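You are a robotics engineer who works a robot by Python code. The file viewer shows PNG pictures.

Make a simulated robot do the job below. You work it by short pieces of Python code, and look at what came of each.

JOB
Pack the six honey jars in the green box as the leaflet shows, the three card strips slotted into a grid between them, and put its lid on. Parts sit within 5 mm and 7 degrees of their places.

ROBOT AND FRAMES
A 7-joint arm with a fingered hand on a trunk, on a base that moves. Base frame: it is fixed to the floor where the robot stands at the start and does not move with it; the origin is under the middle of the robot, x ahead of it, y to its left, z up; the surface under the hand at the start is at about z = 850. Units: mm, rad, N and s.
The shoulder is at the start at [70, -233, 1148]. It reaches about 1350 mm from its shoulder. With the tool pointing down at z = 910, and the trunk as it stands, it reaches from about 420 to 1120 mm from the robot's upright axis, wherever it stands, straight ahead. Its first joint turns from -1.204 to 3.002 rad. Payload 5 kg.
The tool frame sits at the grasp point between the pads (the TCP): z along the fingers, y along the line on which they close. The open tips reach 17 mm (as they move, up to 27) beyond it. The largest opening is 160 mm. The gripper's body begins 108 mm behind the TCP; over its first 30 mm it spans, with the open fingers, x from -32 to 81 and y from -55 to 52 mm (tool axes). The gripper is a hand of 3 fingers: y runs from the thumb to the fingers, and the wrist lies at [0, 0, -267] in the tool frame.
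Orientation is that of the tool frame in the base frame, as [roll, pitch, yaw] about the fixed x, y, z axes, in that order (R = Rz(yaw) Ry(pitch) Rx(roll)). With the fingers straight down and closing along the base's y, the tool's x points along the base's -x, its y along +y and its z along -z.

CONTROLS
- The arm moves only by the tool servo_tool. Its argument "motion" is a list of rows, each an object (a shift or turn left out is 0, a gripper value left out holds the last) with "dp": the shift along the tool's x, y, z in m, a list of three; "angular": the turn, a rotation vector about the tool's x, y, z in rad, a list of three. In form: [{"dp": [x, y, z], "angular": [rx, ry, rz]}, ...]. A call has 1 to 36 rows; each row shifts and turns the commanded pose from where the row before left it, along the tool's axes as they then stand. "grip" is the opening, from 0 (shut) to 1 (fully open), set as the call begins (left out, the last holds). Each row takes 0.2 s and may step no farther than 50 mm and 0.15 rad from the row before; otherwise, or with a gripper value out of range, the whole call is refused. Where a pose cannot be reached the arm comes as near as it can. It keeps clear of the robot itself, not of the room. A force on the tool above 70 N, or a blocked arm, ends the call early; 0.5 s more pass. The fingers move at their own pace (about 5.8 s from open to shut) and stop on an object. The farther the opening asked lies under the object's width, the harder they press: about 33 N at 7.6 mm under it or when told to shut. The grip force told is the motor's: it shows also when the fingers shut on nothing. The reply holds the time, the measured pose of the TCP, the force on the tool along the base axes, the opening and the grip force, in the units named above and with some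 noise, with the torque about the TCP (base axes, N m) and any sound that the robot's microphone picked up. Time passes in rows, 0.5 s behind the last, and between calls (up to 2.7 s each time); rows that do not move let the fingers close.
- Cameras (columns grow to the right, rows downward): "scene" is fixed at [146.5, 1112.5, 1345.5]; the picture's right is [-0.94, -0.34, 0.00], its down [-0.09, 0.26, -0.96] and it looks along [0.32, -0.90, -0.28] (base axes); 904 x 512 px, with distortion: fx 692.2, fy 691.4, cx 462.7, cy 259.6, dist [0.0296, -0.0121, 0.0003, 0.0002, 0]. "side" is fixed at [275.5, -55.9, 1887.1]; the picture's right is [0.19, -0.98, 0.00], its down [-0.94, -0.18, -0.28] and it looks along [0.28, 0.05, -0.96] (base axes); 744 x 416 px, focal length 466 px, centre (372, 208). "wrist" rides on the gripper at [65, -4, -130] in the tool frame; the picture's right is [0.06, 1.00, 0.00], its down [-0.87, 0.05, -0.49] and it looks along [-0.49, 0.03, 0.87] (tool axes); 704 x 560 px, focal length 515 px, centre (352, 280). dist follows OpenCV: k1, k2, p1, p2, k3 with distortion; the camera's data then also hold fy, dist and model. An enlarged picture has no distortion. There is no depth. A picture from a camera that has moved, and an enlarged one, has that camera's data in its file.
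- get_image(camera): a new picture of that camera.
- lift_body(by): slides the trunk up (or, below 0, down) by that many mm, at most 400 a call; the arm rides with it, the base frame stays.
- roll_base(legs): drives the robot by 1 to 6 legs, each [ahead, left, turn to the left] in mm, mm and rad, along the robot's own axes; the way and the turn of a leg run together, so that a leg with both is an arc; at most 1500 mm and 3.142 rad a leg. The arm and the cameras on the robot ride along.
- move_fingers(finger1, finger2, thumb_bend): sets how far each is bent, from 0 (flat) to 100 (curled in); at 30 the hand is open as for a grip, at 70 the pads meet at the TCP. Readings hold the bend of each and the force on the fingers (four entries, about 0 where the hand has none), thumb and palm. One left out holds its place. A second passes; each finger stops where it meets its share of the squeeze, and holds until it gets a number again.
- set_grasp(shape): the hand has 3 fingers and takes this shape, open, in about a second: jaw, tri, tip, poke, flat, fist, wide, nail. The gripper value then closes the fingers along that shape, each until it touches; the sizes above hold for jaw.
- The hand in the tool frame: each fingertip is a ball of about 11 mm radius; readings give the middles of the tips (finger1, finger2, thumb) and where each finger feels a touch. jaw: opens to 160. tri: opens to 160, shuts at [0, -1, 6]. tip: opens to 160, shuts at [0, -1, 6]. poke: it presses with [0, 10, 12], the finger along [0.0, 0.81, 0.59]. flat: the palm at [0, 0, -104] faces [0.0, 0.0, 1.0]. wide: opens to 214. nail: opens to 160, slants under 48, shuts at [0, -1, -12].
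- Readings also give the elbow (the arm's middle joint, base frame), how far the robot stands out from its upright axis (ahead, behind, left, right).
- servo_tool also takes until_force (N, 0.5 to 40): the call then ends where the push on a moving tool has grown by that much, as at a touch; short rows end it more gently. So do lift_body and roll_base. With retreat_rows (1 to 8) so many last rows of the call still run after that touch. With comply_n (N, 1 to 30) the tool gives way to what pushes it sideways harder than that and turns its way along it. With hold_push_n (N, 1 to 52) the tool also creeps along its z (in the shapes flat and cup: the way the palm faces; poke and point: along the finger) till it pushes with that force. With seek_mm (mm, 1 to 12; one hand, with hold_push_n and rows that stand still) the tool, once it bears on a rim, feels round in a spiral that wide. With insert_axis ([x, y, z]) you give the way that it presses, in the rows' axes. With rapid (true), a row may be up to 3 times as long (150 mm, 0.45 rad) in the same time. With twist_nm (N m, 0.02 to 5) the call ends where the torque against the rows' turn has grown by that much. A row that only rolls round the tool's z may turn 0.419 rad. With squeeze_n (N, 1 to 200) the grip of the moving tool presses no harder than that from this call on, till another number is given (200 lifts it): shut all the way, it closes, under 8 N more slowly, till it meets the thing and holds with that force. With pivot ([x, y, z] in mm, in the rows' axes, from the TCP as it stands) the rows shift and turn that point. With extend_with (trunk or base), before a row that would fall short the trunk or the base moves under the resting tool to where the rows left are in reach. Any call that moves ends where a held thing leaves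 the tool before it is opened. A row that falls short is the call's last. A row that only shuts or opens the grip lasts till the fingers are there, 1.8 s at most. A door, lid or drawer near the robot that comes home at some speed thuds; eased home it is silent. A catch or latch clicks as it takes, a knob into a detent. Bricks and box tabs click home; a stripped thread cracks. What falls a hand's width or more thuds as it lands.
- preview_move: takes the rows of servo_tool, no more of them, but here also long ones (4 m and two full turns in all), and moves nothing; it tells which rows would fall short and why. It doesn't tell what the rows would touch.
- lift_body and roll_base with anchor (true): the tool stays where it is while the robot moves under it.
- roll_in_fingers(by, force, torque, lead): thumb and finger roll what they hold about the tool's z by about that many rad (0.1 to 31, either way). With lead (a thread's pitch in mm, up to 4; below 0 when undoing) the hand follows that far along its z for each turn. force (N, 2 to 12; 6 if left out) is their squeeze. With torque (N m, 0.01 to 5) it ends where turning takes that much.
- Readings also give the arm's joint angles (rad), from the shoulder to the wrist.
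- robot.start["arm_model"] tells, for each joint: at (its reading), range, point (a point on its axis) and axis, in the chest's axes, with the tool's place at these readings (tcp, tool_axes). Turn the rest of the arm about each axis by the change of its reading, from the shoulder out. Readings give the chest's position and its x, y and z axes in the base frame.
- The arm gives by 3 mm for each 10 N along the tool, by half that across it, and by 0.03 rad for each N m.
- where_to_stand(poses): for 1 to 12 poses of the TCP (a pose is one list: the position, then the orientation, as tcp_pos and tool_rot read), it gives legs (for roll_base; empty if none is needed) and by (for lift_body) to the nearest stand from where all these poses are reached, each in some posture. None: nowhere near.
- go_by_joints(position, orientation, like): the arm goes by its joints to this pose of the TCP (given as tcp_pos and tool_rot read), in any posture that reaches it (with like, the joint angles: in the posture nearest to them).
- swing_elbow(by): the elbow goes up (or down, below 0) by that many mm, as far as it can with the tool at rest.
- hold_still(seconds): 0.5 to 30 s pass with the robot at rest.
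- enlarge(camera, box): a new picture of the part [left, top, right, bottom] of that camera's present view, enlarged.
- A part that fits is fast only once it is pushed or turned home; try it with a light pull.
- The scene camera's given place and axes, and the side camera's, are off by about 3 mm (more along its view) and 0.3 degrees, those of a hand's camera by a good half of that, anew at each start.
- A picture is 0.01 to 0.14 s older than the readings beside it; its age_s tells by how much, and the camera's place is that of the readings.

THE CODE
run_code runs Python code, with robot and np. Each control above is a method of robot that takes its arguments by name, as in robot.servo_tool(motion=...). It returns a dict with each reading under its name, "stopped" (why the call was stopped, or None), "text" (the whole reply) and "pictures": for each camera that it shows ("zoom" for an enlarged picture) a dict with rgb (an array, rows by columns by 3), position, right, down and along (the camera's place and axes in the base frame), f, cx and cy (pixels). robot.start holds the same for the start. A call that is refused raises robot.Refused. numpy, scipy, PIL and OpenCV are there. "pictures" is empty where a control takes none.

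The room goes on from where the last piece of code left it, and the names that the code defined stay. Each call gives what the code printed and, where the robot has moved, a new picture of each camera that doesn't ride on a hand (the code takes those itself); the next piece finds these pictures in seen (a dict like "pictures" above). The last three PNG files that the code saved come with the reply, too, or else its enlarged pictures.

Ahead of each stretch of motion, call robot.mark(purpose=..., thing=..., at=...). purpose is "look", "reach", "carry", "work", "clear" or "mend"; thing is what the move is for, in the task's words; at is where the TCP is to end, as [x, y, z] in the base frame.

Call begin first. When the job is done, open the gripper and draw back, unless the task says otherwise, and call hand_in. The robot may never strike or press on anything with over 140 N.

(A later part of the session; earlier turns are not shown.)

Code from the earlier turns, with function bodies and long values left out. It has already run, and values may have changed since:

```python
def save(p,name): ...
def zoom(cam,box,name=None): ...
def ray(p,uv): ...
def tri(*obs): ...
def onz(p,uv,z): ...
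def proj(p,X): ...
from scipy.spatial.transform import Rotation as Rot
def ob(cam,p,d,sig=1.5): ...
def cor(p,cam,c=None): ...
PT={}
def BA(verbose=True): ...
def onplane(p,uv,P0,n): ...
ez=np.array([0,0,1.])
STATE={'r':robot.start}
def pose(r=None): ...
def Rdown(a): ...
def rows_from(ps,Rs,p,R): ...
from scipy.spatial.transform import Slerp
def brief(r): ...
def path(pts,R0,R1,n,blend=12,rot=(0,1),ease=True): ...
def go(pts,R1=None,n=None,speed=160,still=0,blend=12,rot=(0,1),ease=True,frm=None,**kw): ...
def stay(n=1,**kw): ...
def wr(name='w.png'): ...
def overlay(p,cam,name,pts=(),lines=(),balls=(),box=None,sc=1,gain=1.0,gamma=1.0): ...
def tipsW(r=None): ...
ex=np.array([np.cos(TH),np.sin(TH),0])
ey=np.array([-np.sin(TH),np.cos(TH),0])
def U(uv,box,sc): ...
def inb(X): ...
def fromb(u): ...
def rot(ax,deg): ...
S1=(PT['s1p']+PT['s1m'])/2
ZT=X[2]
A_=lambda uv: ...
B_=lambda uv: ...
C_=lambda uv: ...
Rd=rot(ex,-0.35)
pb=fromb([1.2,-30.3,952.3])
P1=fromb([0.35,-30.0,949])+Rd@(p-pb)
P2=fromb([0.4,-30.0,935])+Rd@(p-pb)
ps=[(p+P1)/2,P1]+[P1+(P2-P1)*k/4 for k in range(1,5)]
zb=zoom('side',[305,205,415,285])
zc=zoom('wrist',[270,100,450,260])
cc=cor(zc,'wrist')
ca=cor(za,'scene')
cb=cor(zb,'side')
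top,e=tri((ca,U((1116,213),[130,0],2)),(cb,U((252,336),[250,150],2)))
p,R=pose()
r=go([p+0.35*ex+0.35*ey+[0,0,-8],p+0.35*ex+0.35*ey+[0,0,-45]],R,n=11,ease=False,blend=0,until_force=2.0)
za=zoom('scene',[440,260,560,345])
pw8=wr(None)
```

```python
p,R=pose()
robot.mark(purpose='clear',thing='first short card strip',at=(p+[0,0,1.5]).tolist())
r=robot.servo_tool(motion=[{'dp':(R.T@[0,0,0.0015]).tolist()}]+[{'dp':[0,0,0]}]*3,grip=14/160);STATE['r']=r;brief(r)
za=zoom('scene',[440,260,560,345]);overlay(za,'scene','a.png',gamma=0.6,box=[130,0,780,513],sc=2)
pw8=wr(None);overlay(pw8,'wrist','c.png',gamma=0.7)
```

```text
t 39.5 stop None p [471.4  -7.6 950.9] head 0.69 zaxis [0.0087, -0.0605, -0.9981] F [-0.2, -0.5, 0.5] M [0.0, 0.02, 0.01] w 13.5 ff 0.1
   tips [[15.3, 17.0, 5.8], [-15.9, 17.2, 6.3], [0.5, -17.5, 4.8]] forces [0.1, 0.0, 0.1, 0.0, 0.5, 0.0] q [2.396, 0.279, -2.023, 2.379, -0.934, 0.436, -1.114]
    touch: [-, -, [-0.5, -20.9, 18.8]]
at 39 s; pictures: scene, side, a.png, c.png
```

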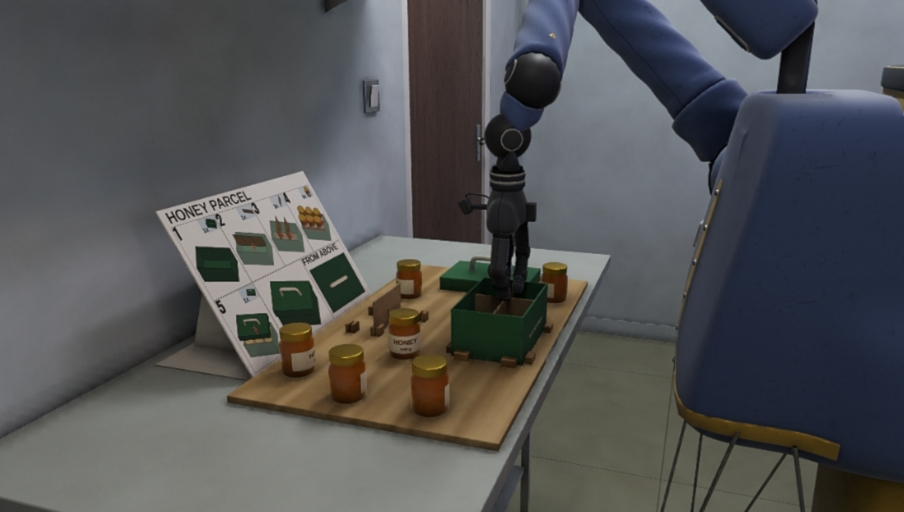

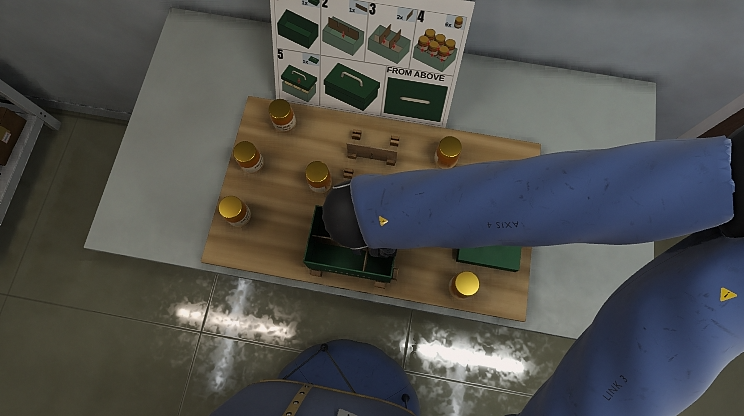

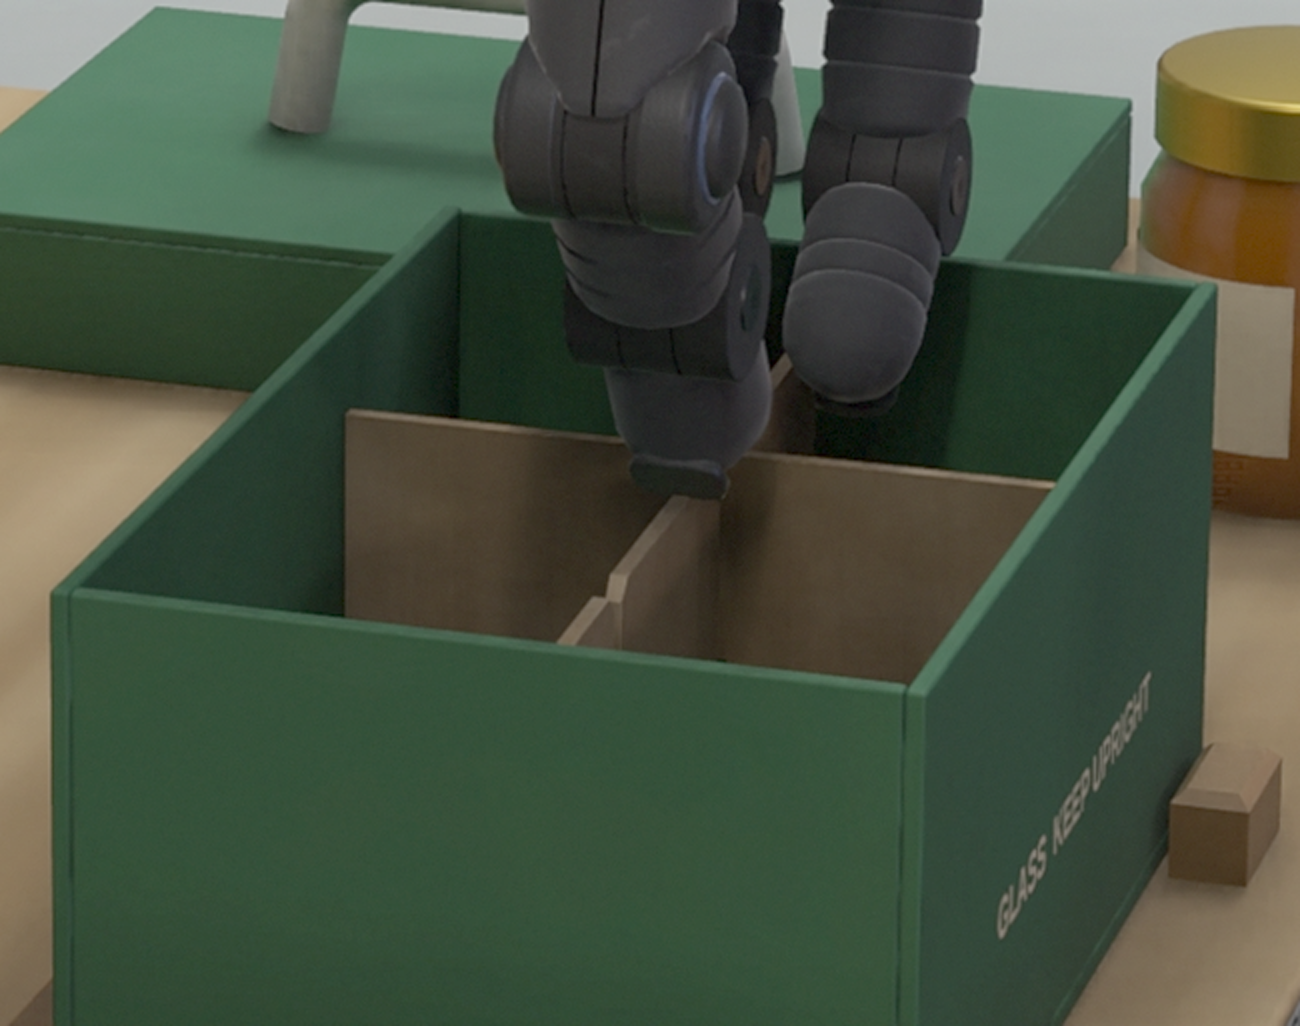

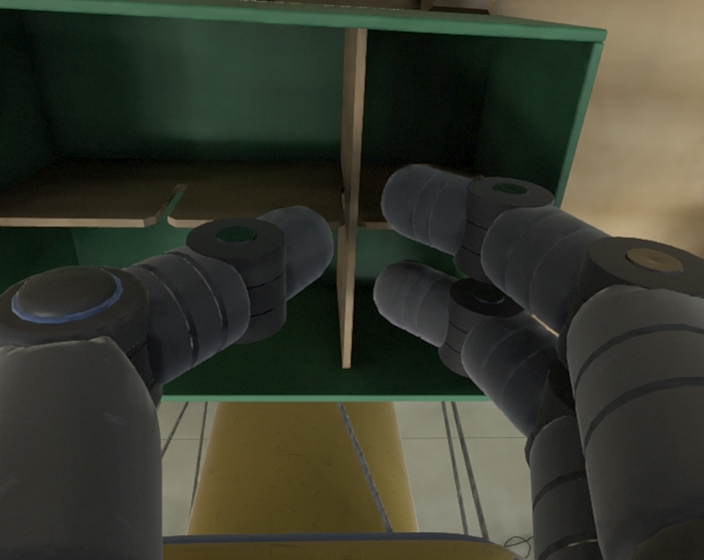

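```python
p,R=pose()
robot.mark(purpose='reach',thing='second short card strip',at=[S1[0],S1[1],923.5])
RS2=rot(ez,-90)@R
RS2=rot(ex,0.3)@RS2
print(RS2[:,2])
r=go([[p[0],p[1],1000],[S1[0]-0.5,S1[1]-0.3,1000],[S1[0]-0.5,S1[1]-0.3,923.5]],RS2,n=21,blend=12,rot=(0.04,0.82))
pw6=wr(None);overlay(pw6,'wrist','c.png',gamma=0.7,pts=[PT['s1p'],PT['s1m']])
zb=zoom('side',[295,200,410,290]);overlay(zb,'side','b.png',gamma=0.6,sc=2)
za=zoom('scene',[440,270,560,355]);overlay(za,'scene','a.png',gamma=0.5)
```

```text
[-0.06 -0.   -1.  ]
t 44.2 stop None p [689.8  28.7 924.2] head -89.38 zaxis [-0.0665, -0.0017, -0.9978] F [-0.9, 1.0, 0.8] M [-0.02, -0.01, -0.02] w 14.3 ff 0.0
   tips [[15.3, 17.0, 5.8], [-15.9, 17.2, 6.3], [-0.5, -19.2, 5.2]] forces [0.0, 0.0, 0.1, 0.0, 0.0, 0.1] q [2.178, 0.246, -2.1, 1.859, -1.061, 0.525, -0.007]
at 44 s; pictures: scene, side, c.png, b.png, a.png
```

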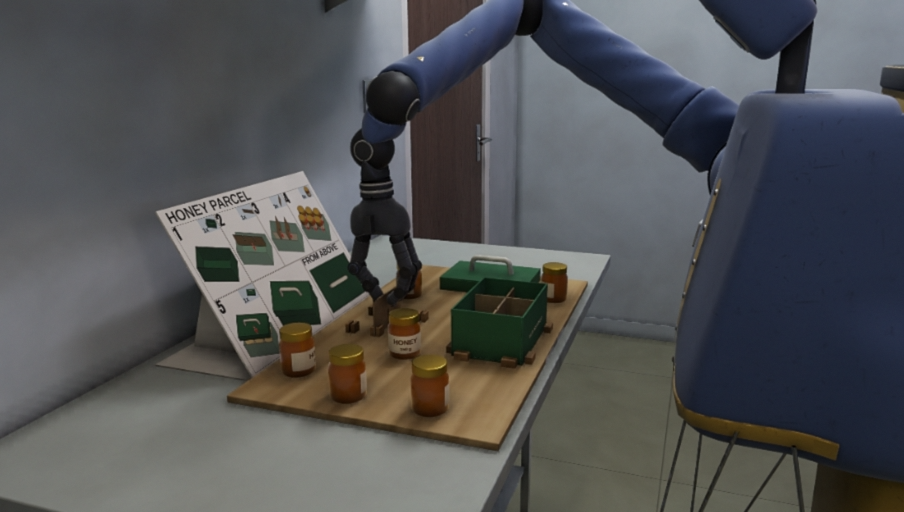

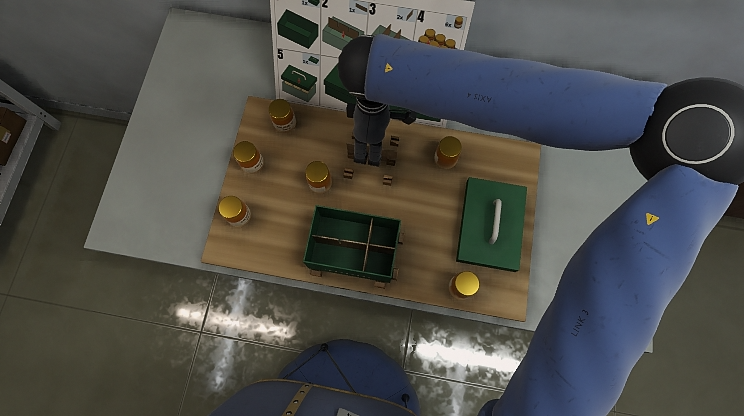

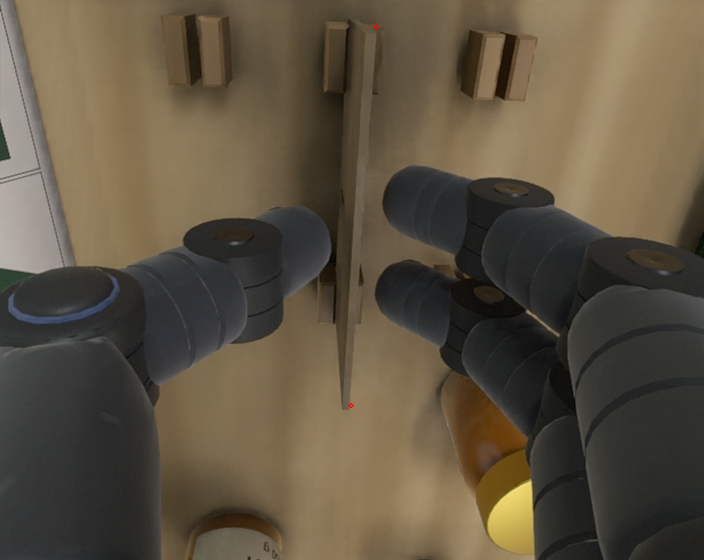

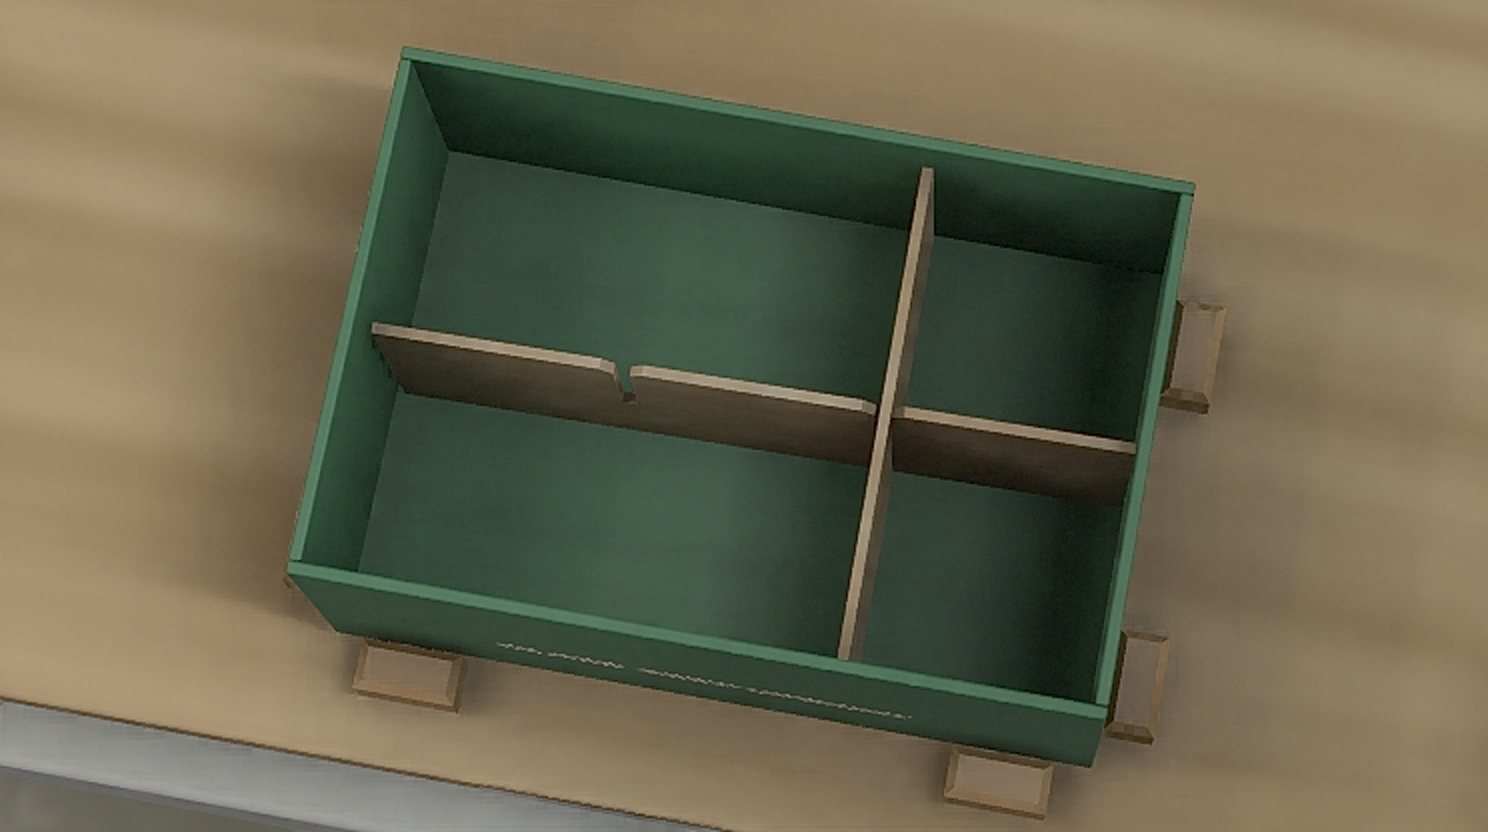

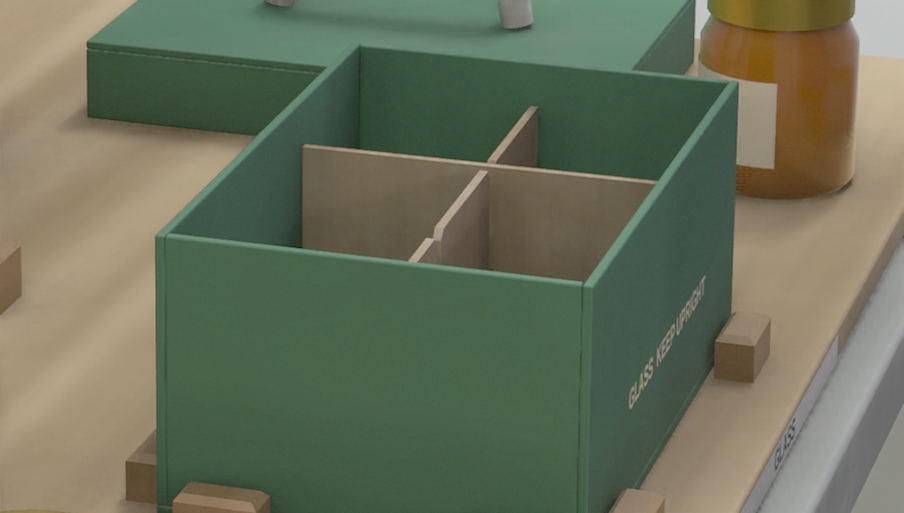

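```python
cb=cor(zb,'side')
sl=(inb(onz(cb,np.array((644,371))/2,ZT))+inb(onz(cb,np.array((602,364.5))/2,ZT)))/2;print('slot',sl)
rimi=np.array([inb(onz(cb,np.array(uv)/2,945.7)) for uv in [(411,60),(302,560),(1096,704),(1181,193)]]);print(rimi,rimi.mean(0))
R=pose()[1]
r=robot.servo_tool(motion=[{'dp':(R.T@[0.0007,0,0]).tolist()}]+[{'dp':[0,0,0]}]*4,grip=0,squeeze_n=12);STATE['r']=r;brief(r)
assert r['finger forces'][4]>5
p,R=pose()
T=fromb([0.3,sl[1],1013])
robot.mark(purpose='carry',thing='second short card strip',at=[T[0],T[1],953])
RX=rot(ex,0.4)@rot(ez,90)@R
r=go([[p[0],p[1],1030],[T[0]+10,T[1],1030],T],RX,n=22,blend=13,rot=(0.25,0.99))
za=zoom('scene',[440,245,560,330]);overlay(za,'scene','a.png',gamma=0.6,box=[130,0,780,513],sc=2)
zb=zoom('side',[305,205,415,285]);overlay(zb,'side','b.png',gamma=0.6,sc=2)
zc=zoom('wrist',[270,5,450,195]);overlay(zc,'wrist','c.png',gamma=0.55,sc=2,box=[150,0,550,560])
```

```text
slot [  0.27  29.   931.65]
[[ 58.95  88.89 945.7 ]
 [-57.4   88.39 945.7 ]
 [-57.75 -88.54 945.7 ]
 [ 58.99 -88.31 945.7 ]] [  0.7    0.11 945.7 ]
t 45.8 stop None p [690.2  28.6 926.3] head -89.38 zaxis [-0.0665, -0.0017, -0.9978] F [0.9, -0.5, 0.7] M [-0.03, 0.02, 0.0] w 0.0 ff 12.5
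   tips [[15.1, 9.1, 5.8], [-15.3, 9.8, 6.3], [0.1, -11.2, 4.4]] forces [5.0, 4.8, 0.1, 0.0, 9.8, 0.1] q [2.18, 0.246, -2.1, 1.857, -1.063, 0.525, -0.009]
    touch: [[14.1, 0.9, 5.4], [-14.8, 0.5, 4.4], [0.0, -0.3, 4.8]]
t 50.7 stop None p [ 469.2   52.7 1010.5] head 0.52 zaxis [0.0065, -0.0595, -0.9982] F [0.4, 0.3, -0.6] M [-0.01, -0.02, 0.01] w 0.0 ff 11.8
   tips [[15.1, 9.1, 5.8], [-15.3, 9.8, 6.3], [0.1, -11.2, 4.4]] forces [5.1, 4.9, 0.1, 0.0, 9.9, 0.0] q [2.47, 0.209, -1.946, 2.279, -0.923, 0.583, -1.08]
    touch: [[15.3, 1.3, 5.4], [-15.1, 1.3, 5.8], [-0.1, -0.9, 4.3]]
at 51 s; pictures: scene, side, a.png, b.png, c.png
```

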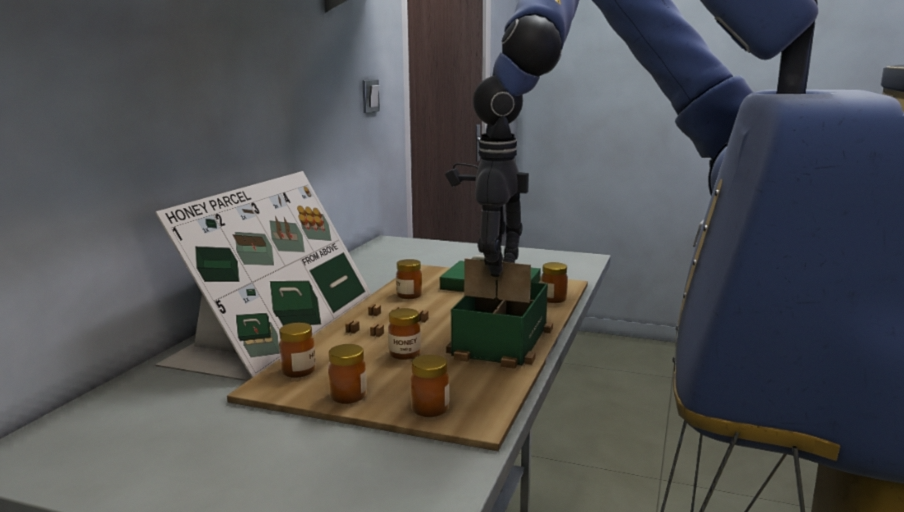

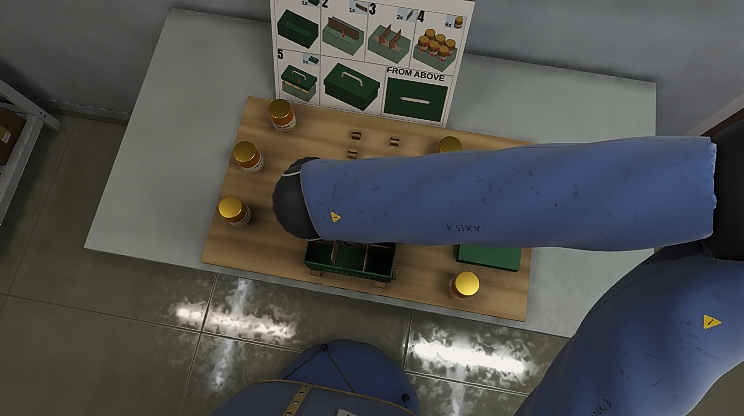

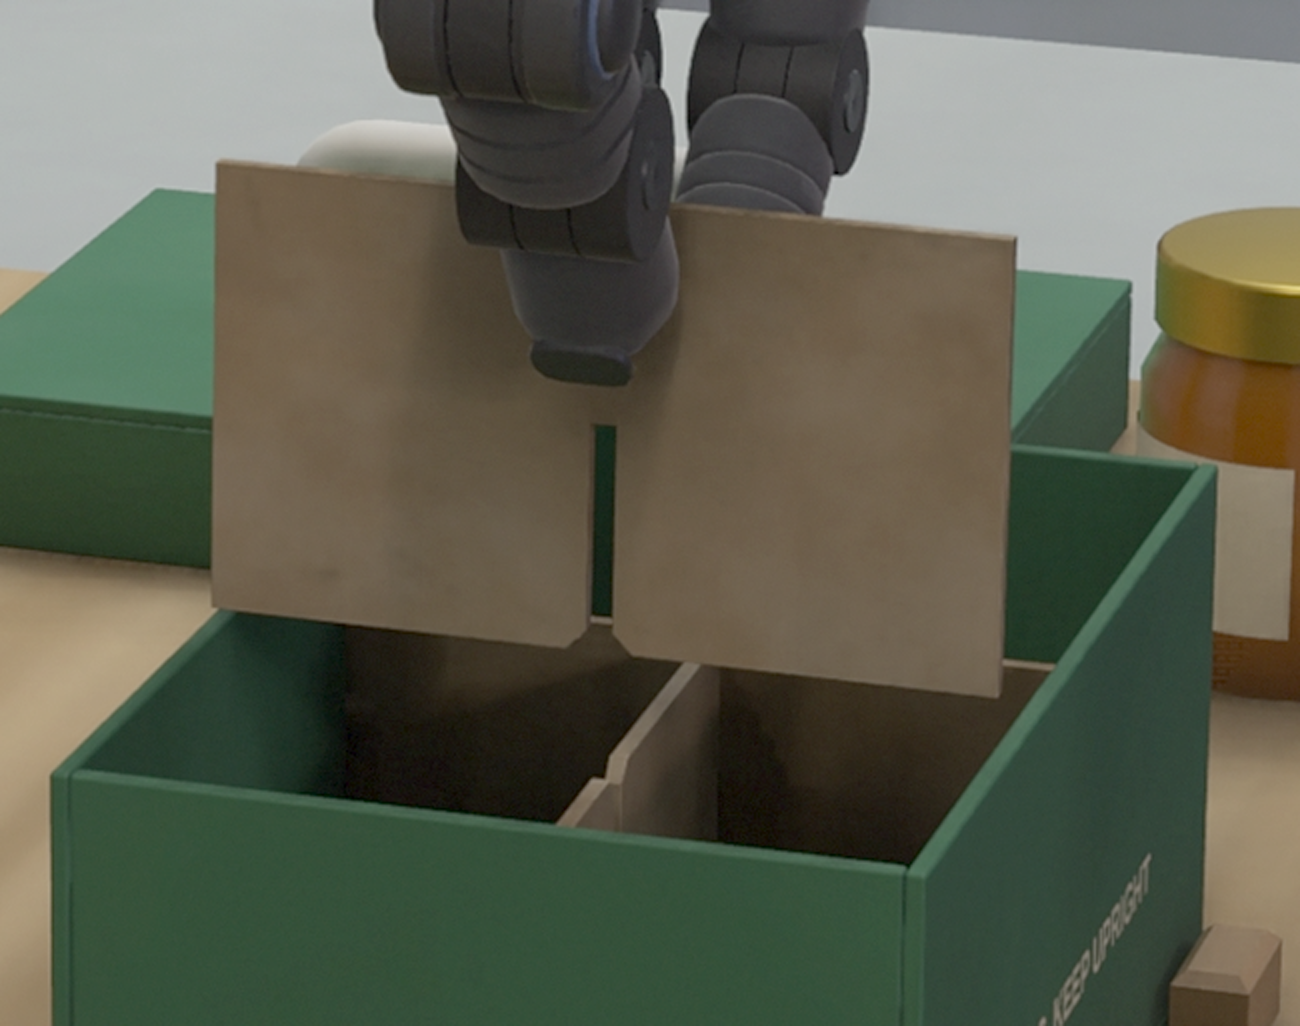

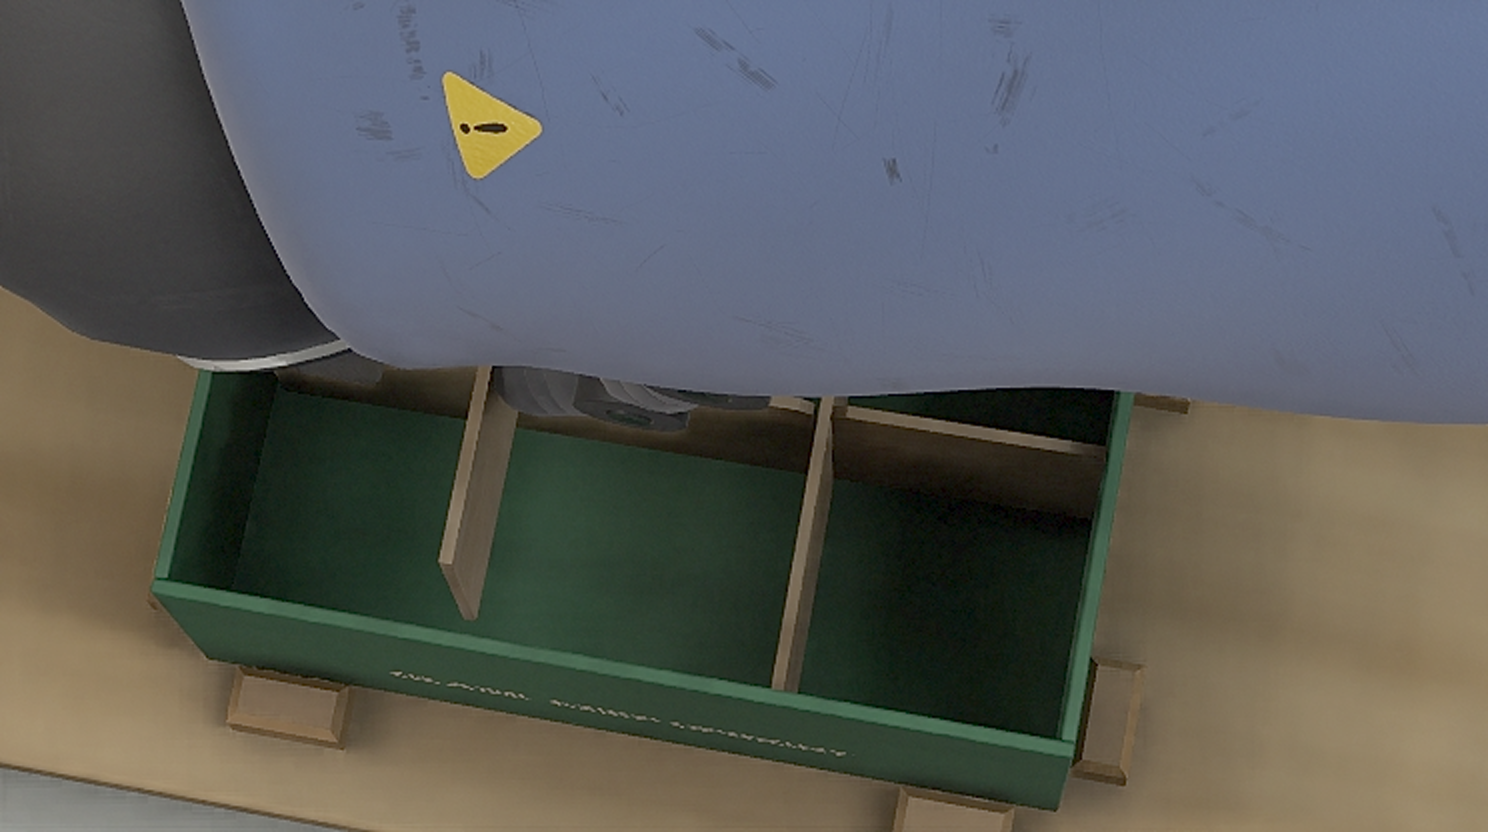

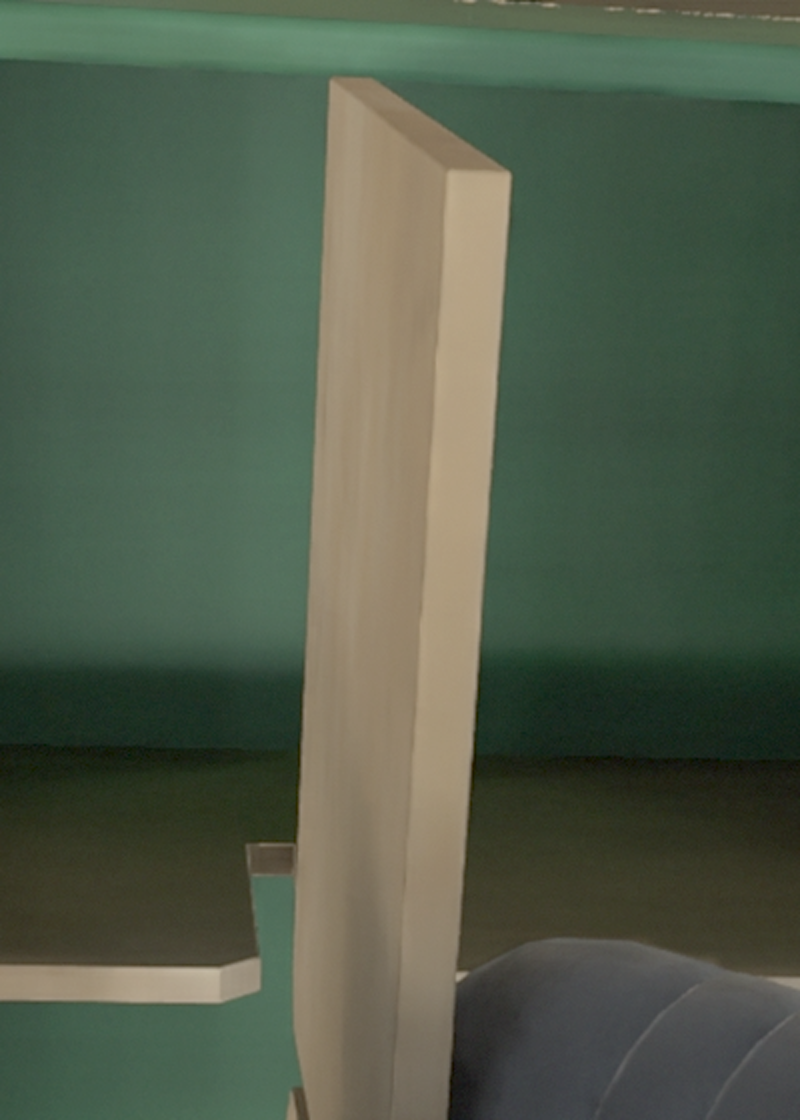

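```python
ca=cor(za,'scene');cb=cor(zb,'side');cc=cor(zc,'wrist')
top,e1=tri(A_((1014,240)),B_((439,562)));bot,e2=tri(A_((998,697)),B_((463,618)))
print('near end, +y face: top',inb(top),e1,'bot',inb(bot),e2,np.linalg.norm(top-bot))
print('top edge +y face',inb(onz(*B_((478,368)),top[2])),' -y face',inb(onz(*B_((452,564)),top[2])),inb(onz(*B_((492,368)),top[2])),'bottom -y face',inb(onz(*B_((476,620)),bot[2])),inb(onz(*B_((519,415)),bot[2])))
for uv in [(217,163),(211,605),(568,648),(632,656)]: print(uv,inb(onplane(*A_(uv),bot,ey)))
print('bot +y face',inb(onz(*C_((331,79)),bot[2]-1.4)),inb(onz(*C_((293,1025)),bot[2]-1.4)),'top +y face',inb(onz(*C_((446,169)),top[2]-2)),inb(onz(*C_((391,1110)),top[2]-2)),'slot +y edge',inb(onz(*C_((260,973)),927.2)))
```

```text
near end, +y face: top [ -55.76   28.77 1014.51] [0.2, 0.2] bot [-55.34  29.93 948.76] [0.1, 0.1] 65.75829029854535
top edge +y face [ -19.57   28.93 1014.51]  -y face [ -55.94   26.34 1014.51] [ -19.12   26.4  1014.51] bottom -y face [-55.35  27.35 948.76] [-14.12  27.12 948.76]
(217, 163) [  58.85   29.93 1015.25]
(211, 605) [ 59.83  29.93 949.46]
(568, 648) [  6.76  29.93 948.96]
(632, 656) [ -2.6   29.93 948.82]
bot +y face [ 58.36  34.69 947.36] [  2.29  34.49 947.36] top +y face [  58.13   33.79 1012.51] [  19.9    33.7  1012.51] slot +y edge [ -0.52  35.89 927.2 ]
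at 51 s; pictures: none, as the robot has not moved
```

```python
p,R=pose();Rd=rot(ex,-0.8)@rot(ey,0.35)
pb=fromb([2.1,28.55,948.9])
P1=fromb([0.35,29.05,947.8])+Rd@(p-pb);P2=fromb([0.1,29.05,891.8])+Rd@(p-pb)
ps=[(p+P1)/2+[0,0,0.4],P1]+[P1+(P2-P1)*k/13 for k in range(1,14)]
Rh=Slerp([0,1],Rot.from_matrix([R,Rd@R]))([0.5]).as_matrix()[0]
r=robot.servo_tool(motion=rows_from(ps,[Rh]+[Rd@R]*14,p,R),until_force=2.0);STATE['r']=r;brief(r)
za=zoom('scene',[440,260,560,345]);overlay(za,'scene','a.png',gamma=0.6)
pw8=wr(None);overlay(pw8,'wrist','c.png',gamma=0.7)
```

```text
t 54.2 stop None p [468.2  53.7 953.4] head 0.69 zaxis [0.0008, -0.0685, -0.9976] F [0.6, -1.4, -0.4] M [-0.02, 0.0, -0.01] w 0.0 ff 12.3
   tips [[15.1, 9.1, 5.8], [-15.3, 9.8, 6.3], [0.1, -11.2, 4.4]] forces [5.2, 4.8, 0.1, 0.0, 10.0, 0.1] q [2.393, 0.162, -1.986, 2.302, -0.906, 0.475, -1.049]
    touch: [[15.1, 1.3, 5.5], [-15.3, 1.5, 5.4], [-0.1, -0.6, 5.8]]
at 54 s; pictures: scene, side, a.png, c.png
```

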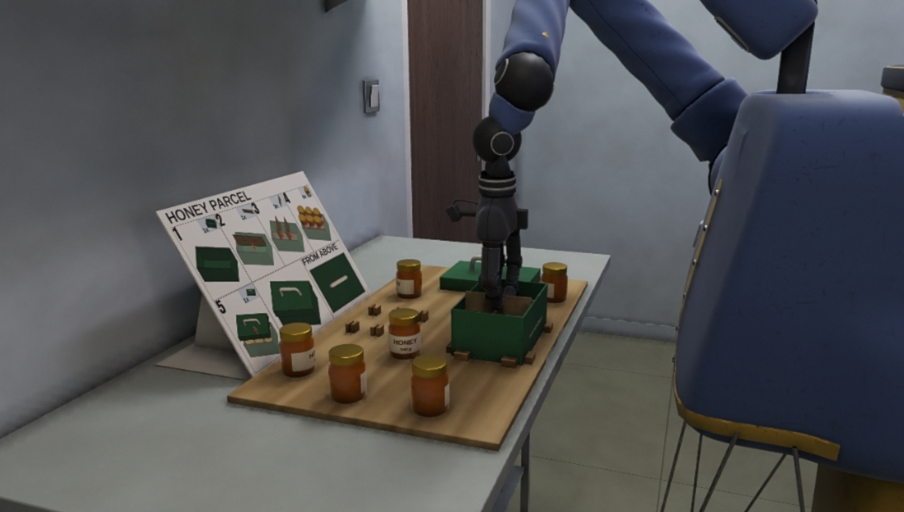

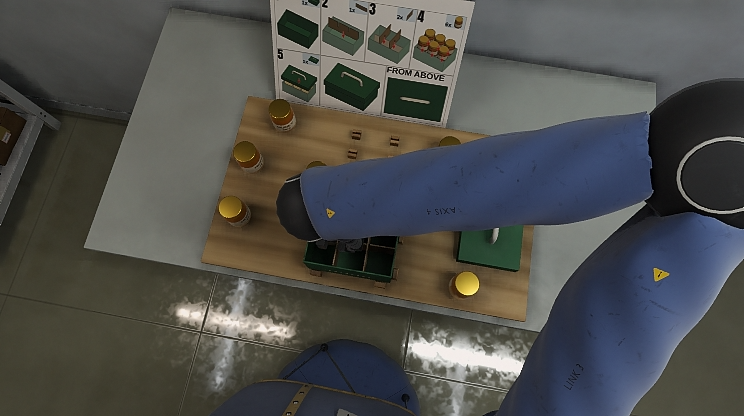

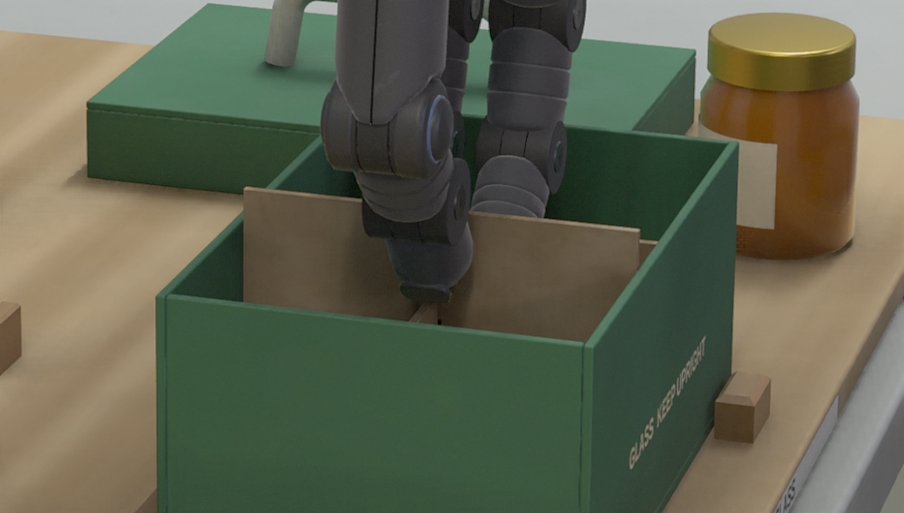

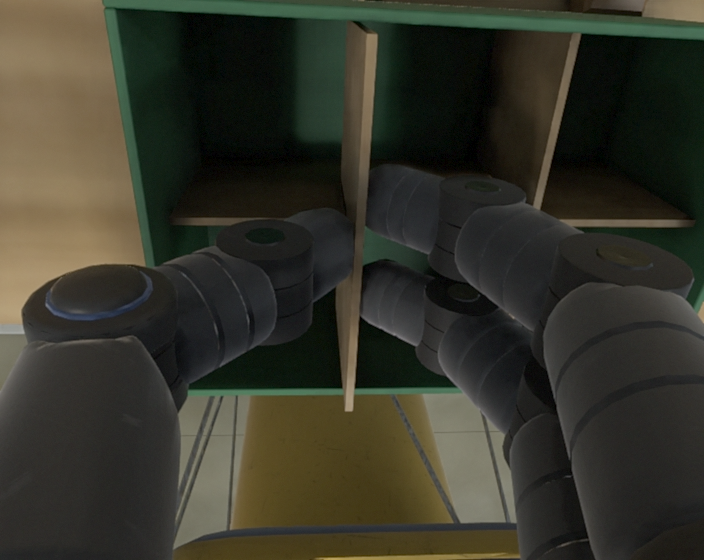

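```python
p,R=pose()
robot.mark(purpose='clear',thing='second short card strip',at=p.tolist())
r=stay(1,grip=14/160)
za=zoom('scene',[440,260,560,345]);overlay(za,'scene','a.png',gamma=0.6)
zl=zoom('side',[405,0,475,80]);overlay(zl,'side','b.png',sc=2,box=[150,0,600,416])
zl2=zoom('scene',[280,175,350,250]);overlay(zl2,'scene','c.png',gamma=0.7)
```

```text
t 55.5 stop None p [468.4  54.1 954.1] head 0.69 zaxis [0.0008, -0.0685, -0.9976] F [-0.2, 0.4, -0.1] M [0.03, -0.01, 0.01] w 13.7 ff 0.1
   tips [[15.0, 16.4, 5.7], [-15.1, 16.5, 5.7], [-0.2, -19.1, 5.3]] forces [0.0, 0.0, 0.0, 0.0, 0.1, 0.0] q [2.393, 0.164, -1.988, 2.3, -0.908, 0.475, -1.052]
at 56 s; pictures: scene, side, a.png, b.png, c.png
```

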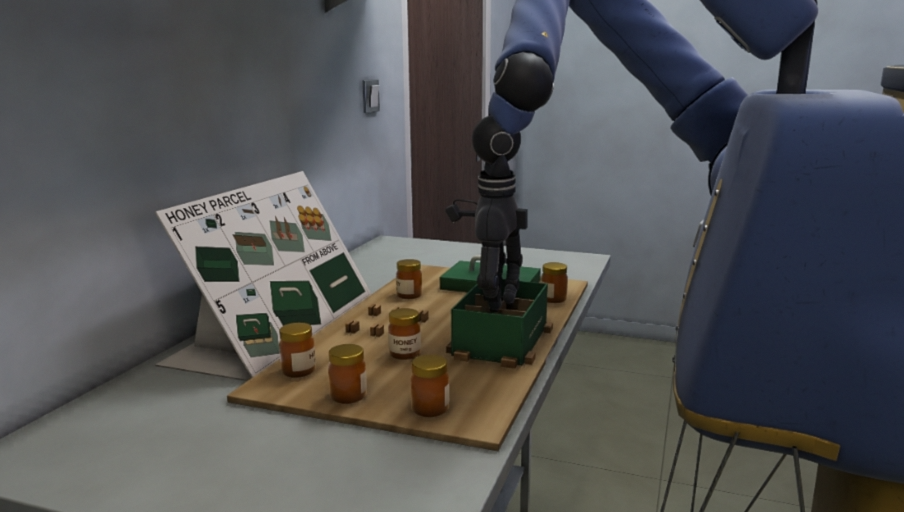

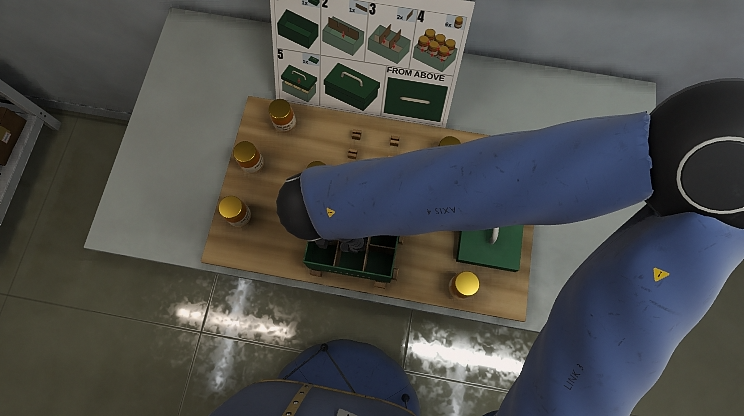

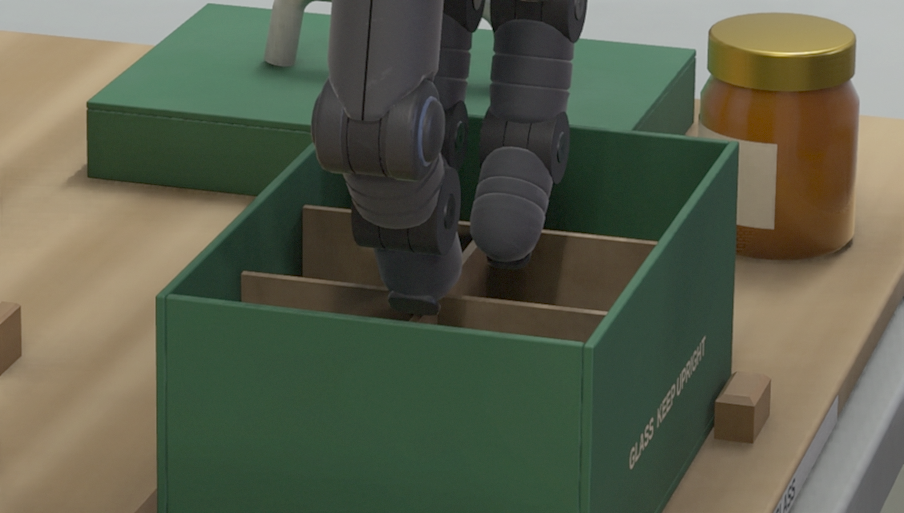

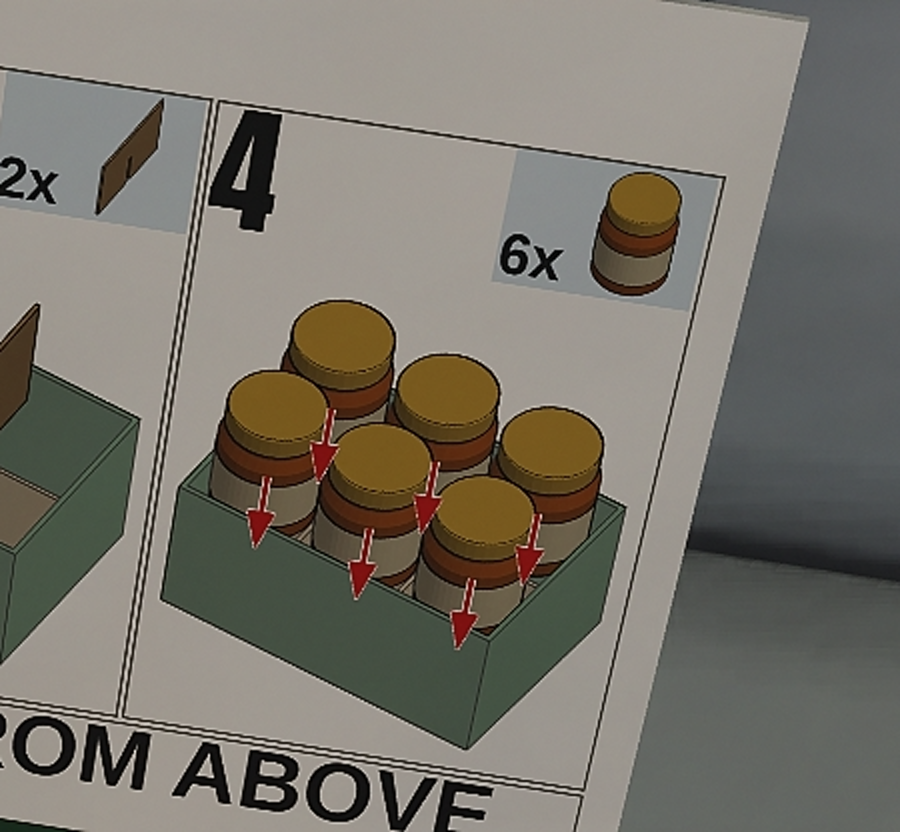

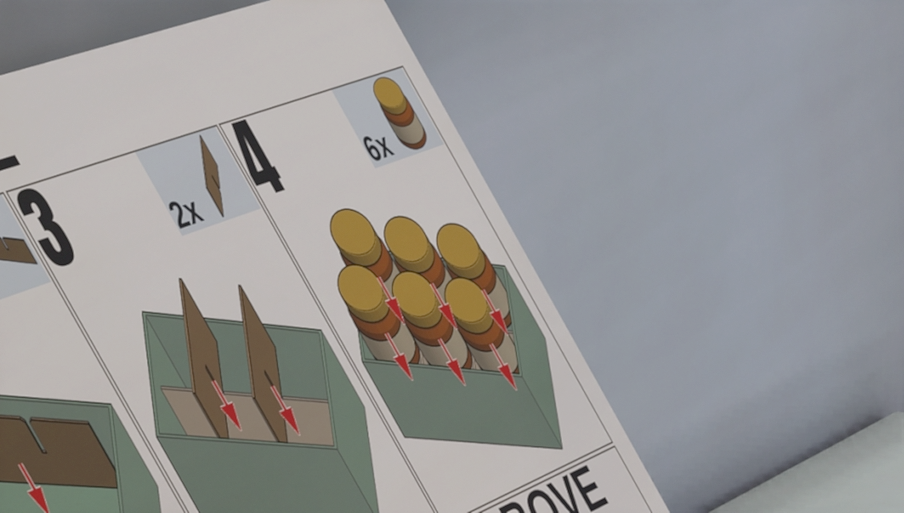

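```python
RJ=Rdown(1.15)
def reach_jar(k,Rj=RJ,h=988,n=None,z=934.5,off=(0,0),rot_=(0.05,0.8)):
    p,R=pose();J=PT[k];G=np.array([J[0]+off[0],J[1]+off[1],z])-1.3*Rj[:,1]
    robot.mark(purpose='reach',thing='honey jar',at=G.tolist())
    return go([[p[0],p[1],h],[G[0],G[1],h],G],Rj,n=n,speed=115,blend=11,rot=rot_,grip=62/160)
r=reach_jar('D',n=14)
pw=wr(None)
def circ(c,rad,n=48): 
    t=np.linspace(0,2*np.pi,n);return [np.array(c)+rad*np.array([np.cos(a),np.sin(a),0]) for a in t]
overlay(pw,'wrist','c.png',gamma=0.8,pts=circ(PT['D'],24.8))
zb=zoom('side',[295,200,410,290]);overlay(zb,'side','b.png',gamma=0.6,sc=2)
za=zoom('scene',[345,275,465,365]);overlay(za,'scene','a.png',gamma=0.6,balls=[(t,11) for t in tipsW()],box=[200,0,700,513],sc=2)
```

```text
t 58.6 stop None p [607.1 134.  933.7] head 1.15 zaxis [-0.0038, -0.0087, -1.0] F [0.4, -0.2, -0.1] M [0.03, 0.02, 0.02] w 62.1 ff 0.0
   tips [[15.2, 42.1, 5.5], [-14.6, 41.3, 6.1], [0.4, -42.6, 5.1]] forces [0.1, 0.0, 0.1, 0.0, 0.1, 0.1] q [2.297, 0.061, -2.093, 1.962, -0.881, 0.506, -1.278]
at 59 s; pictures: scene, side, c.png, b.png, a.png
```

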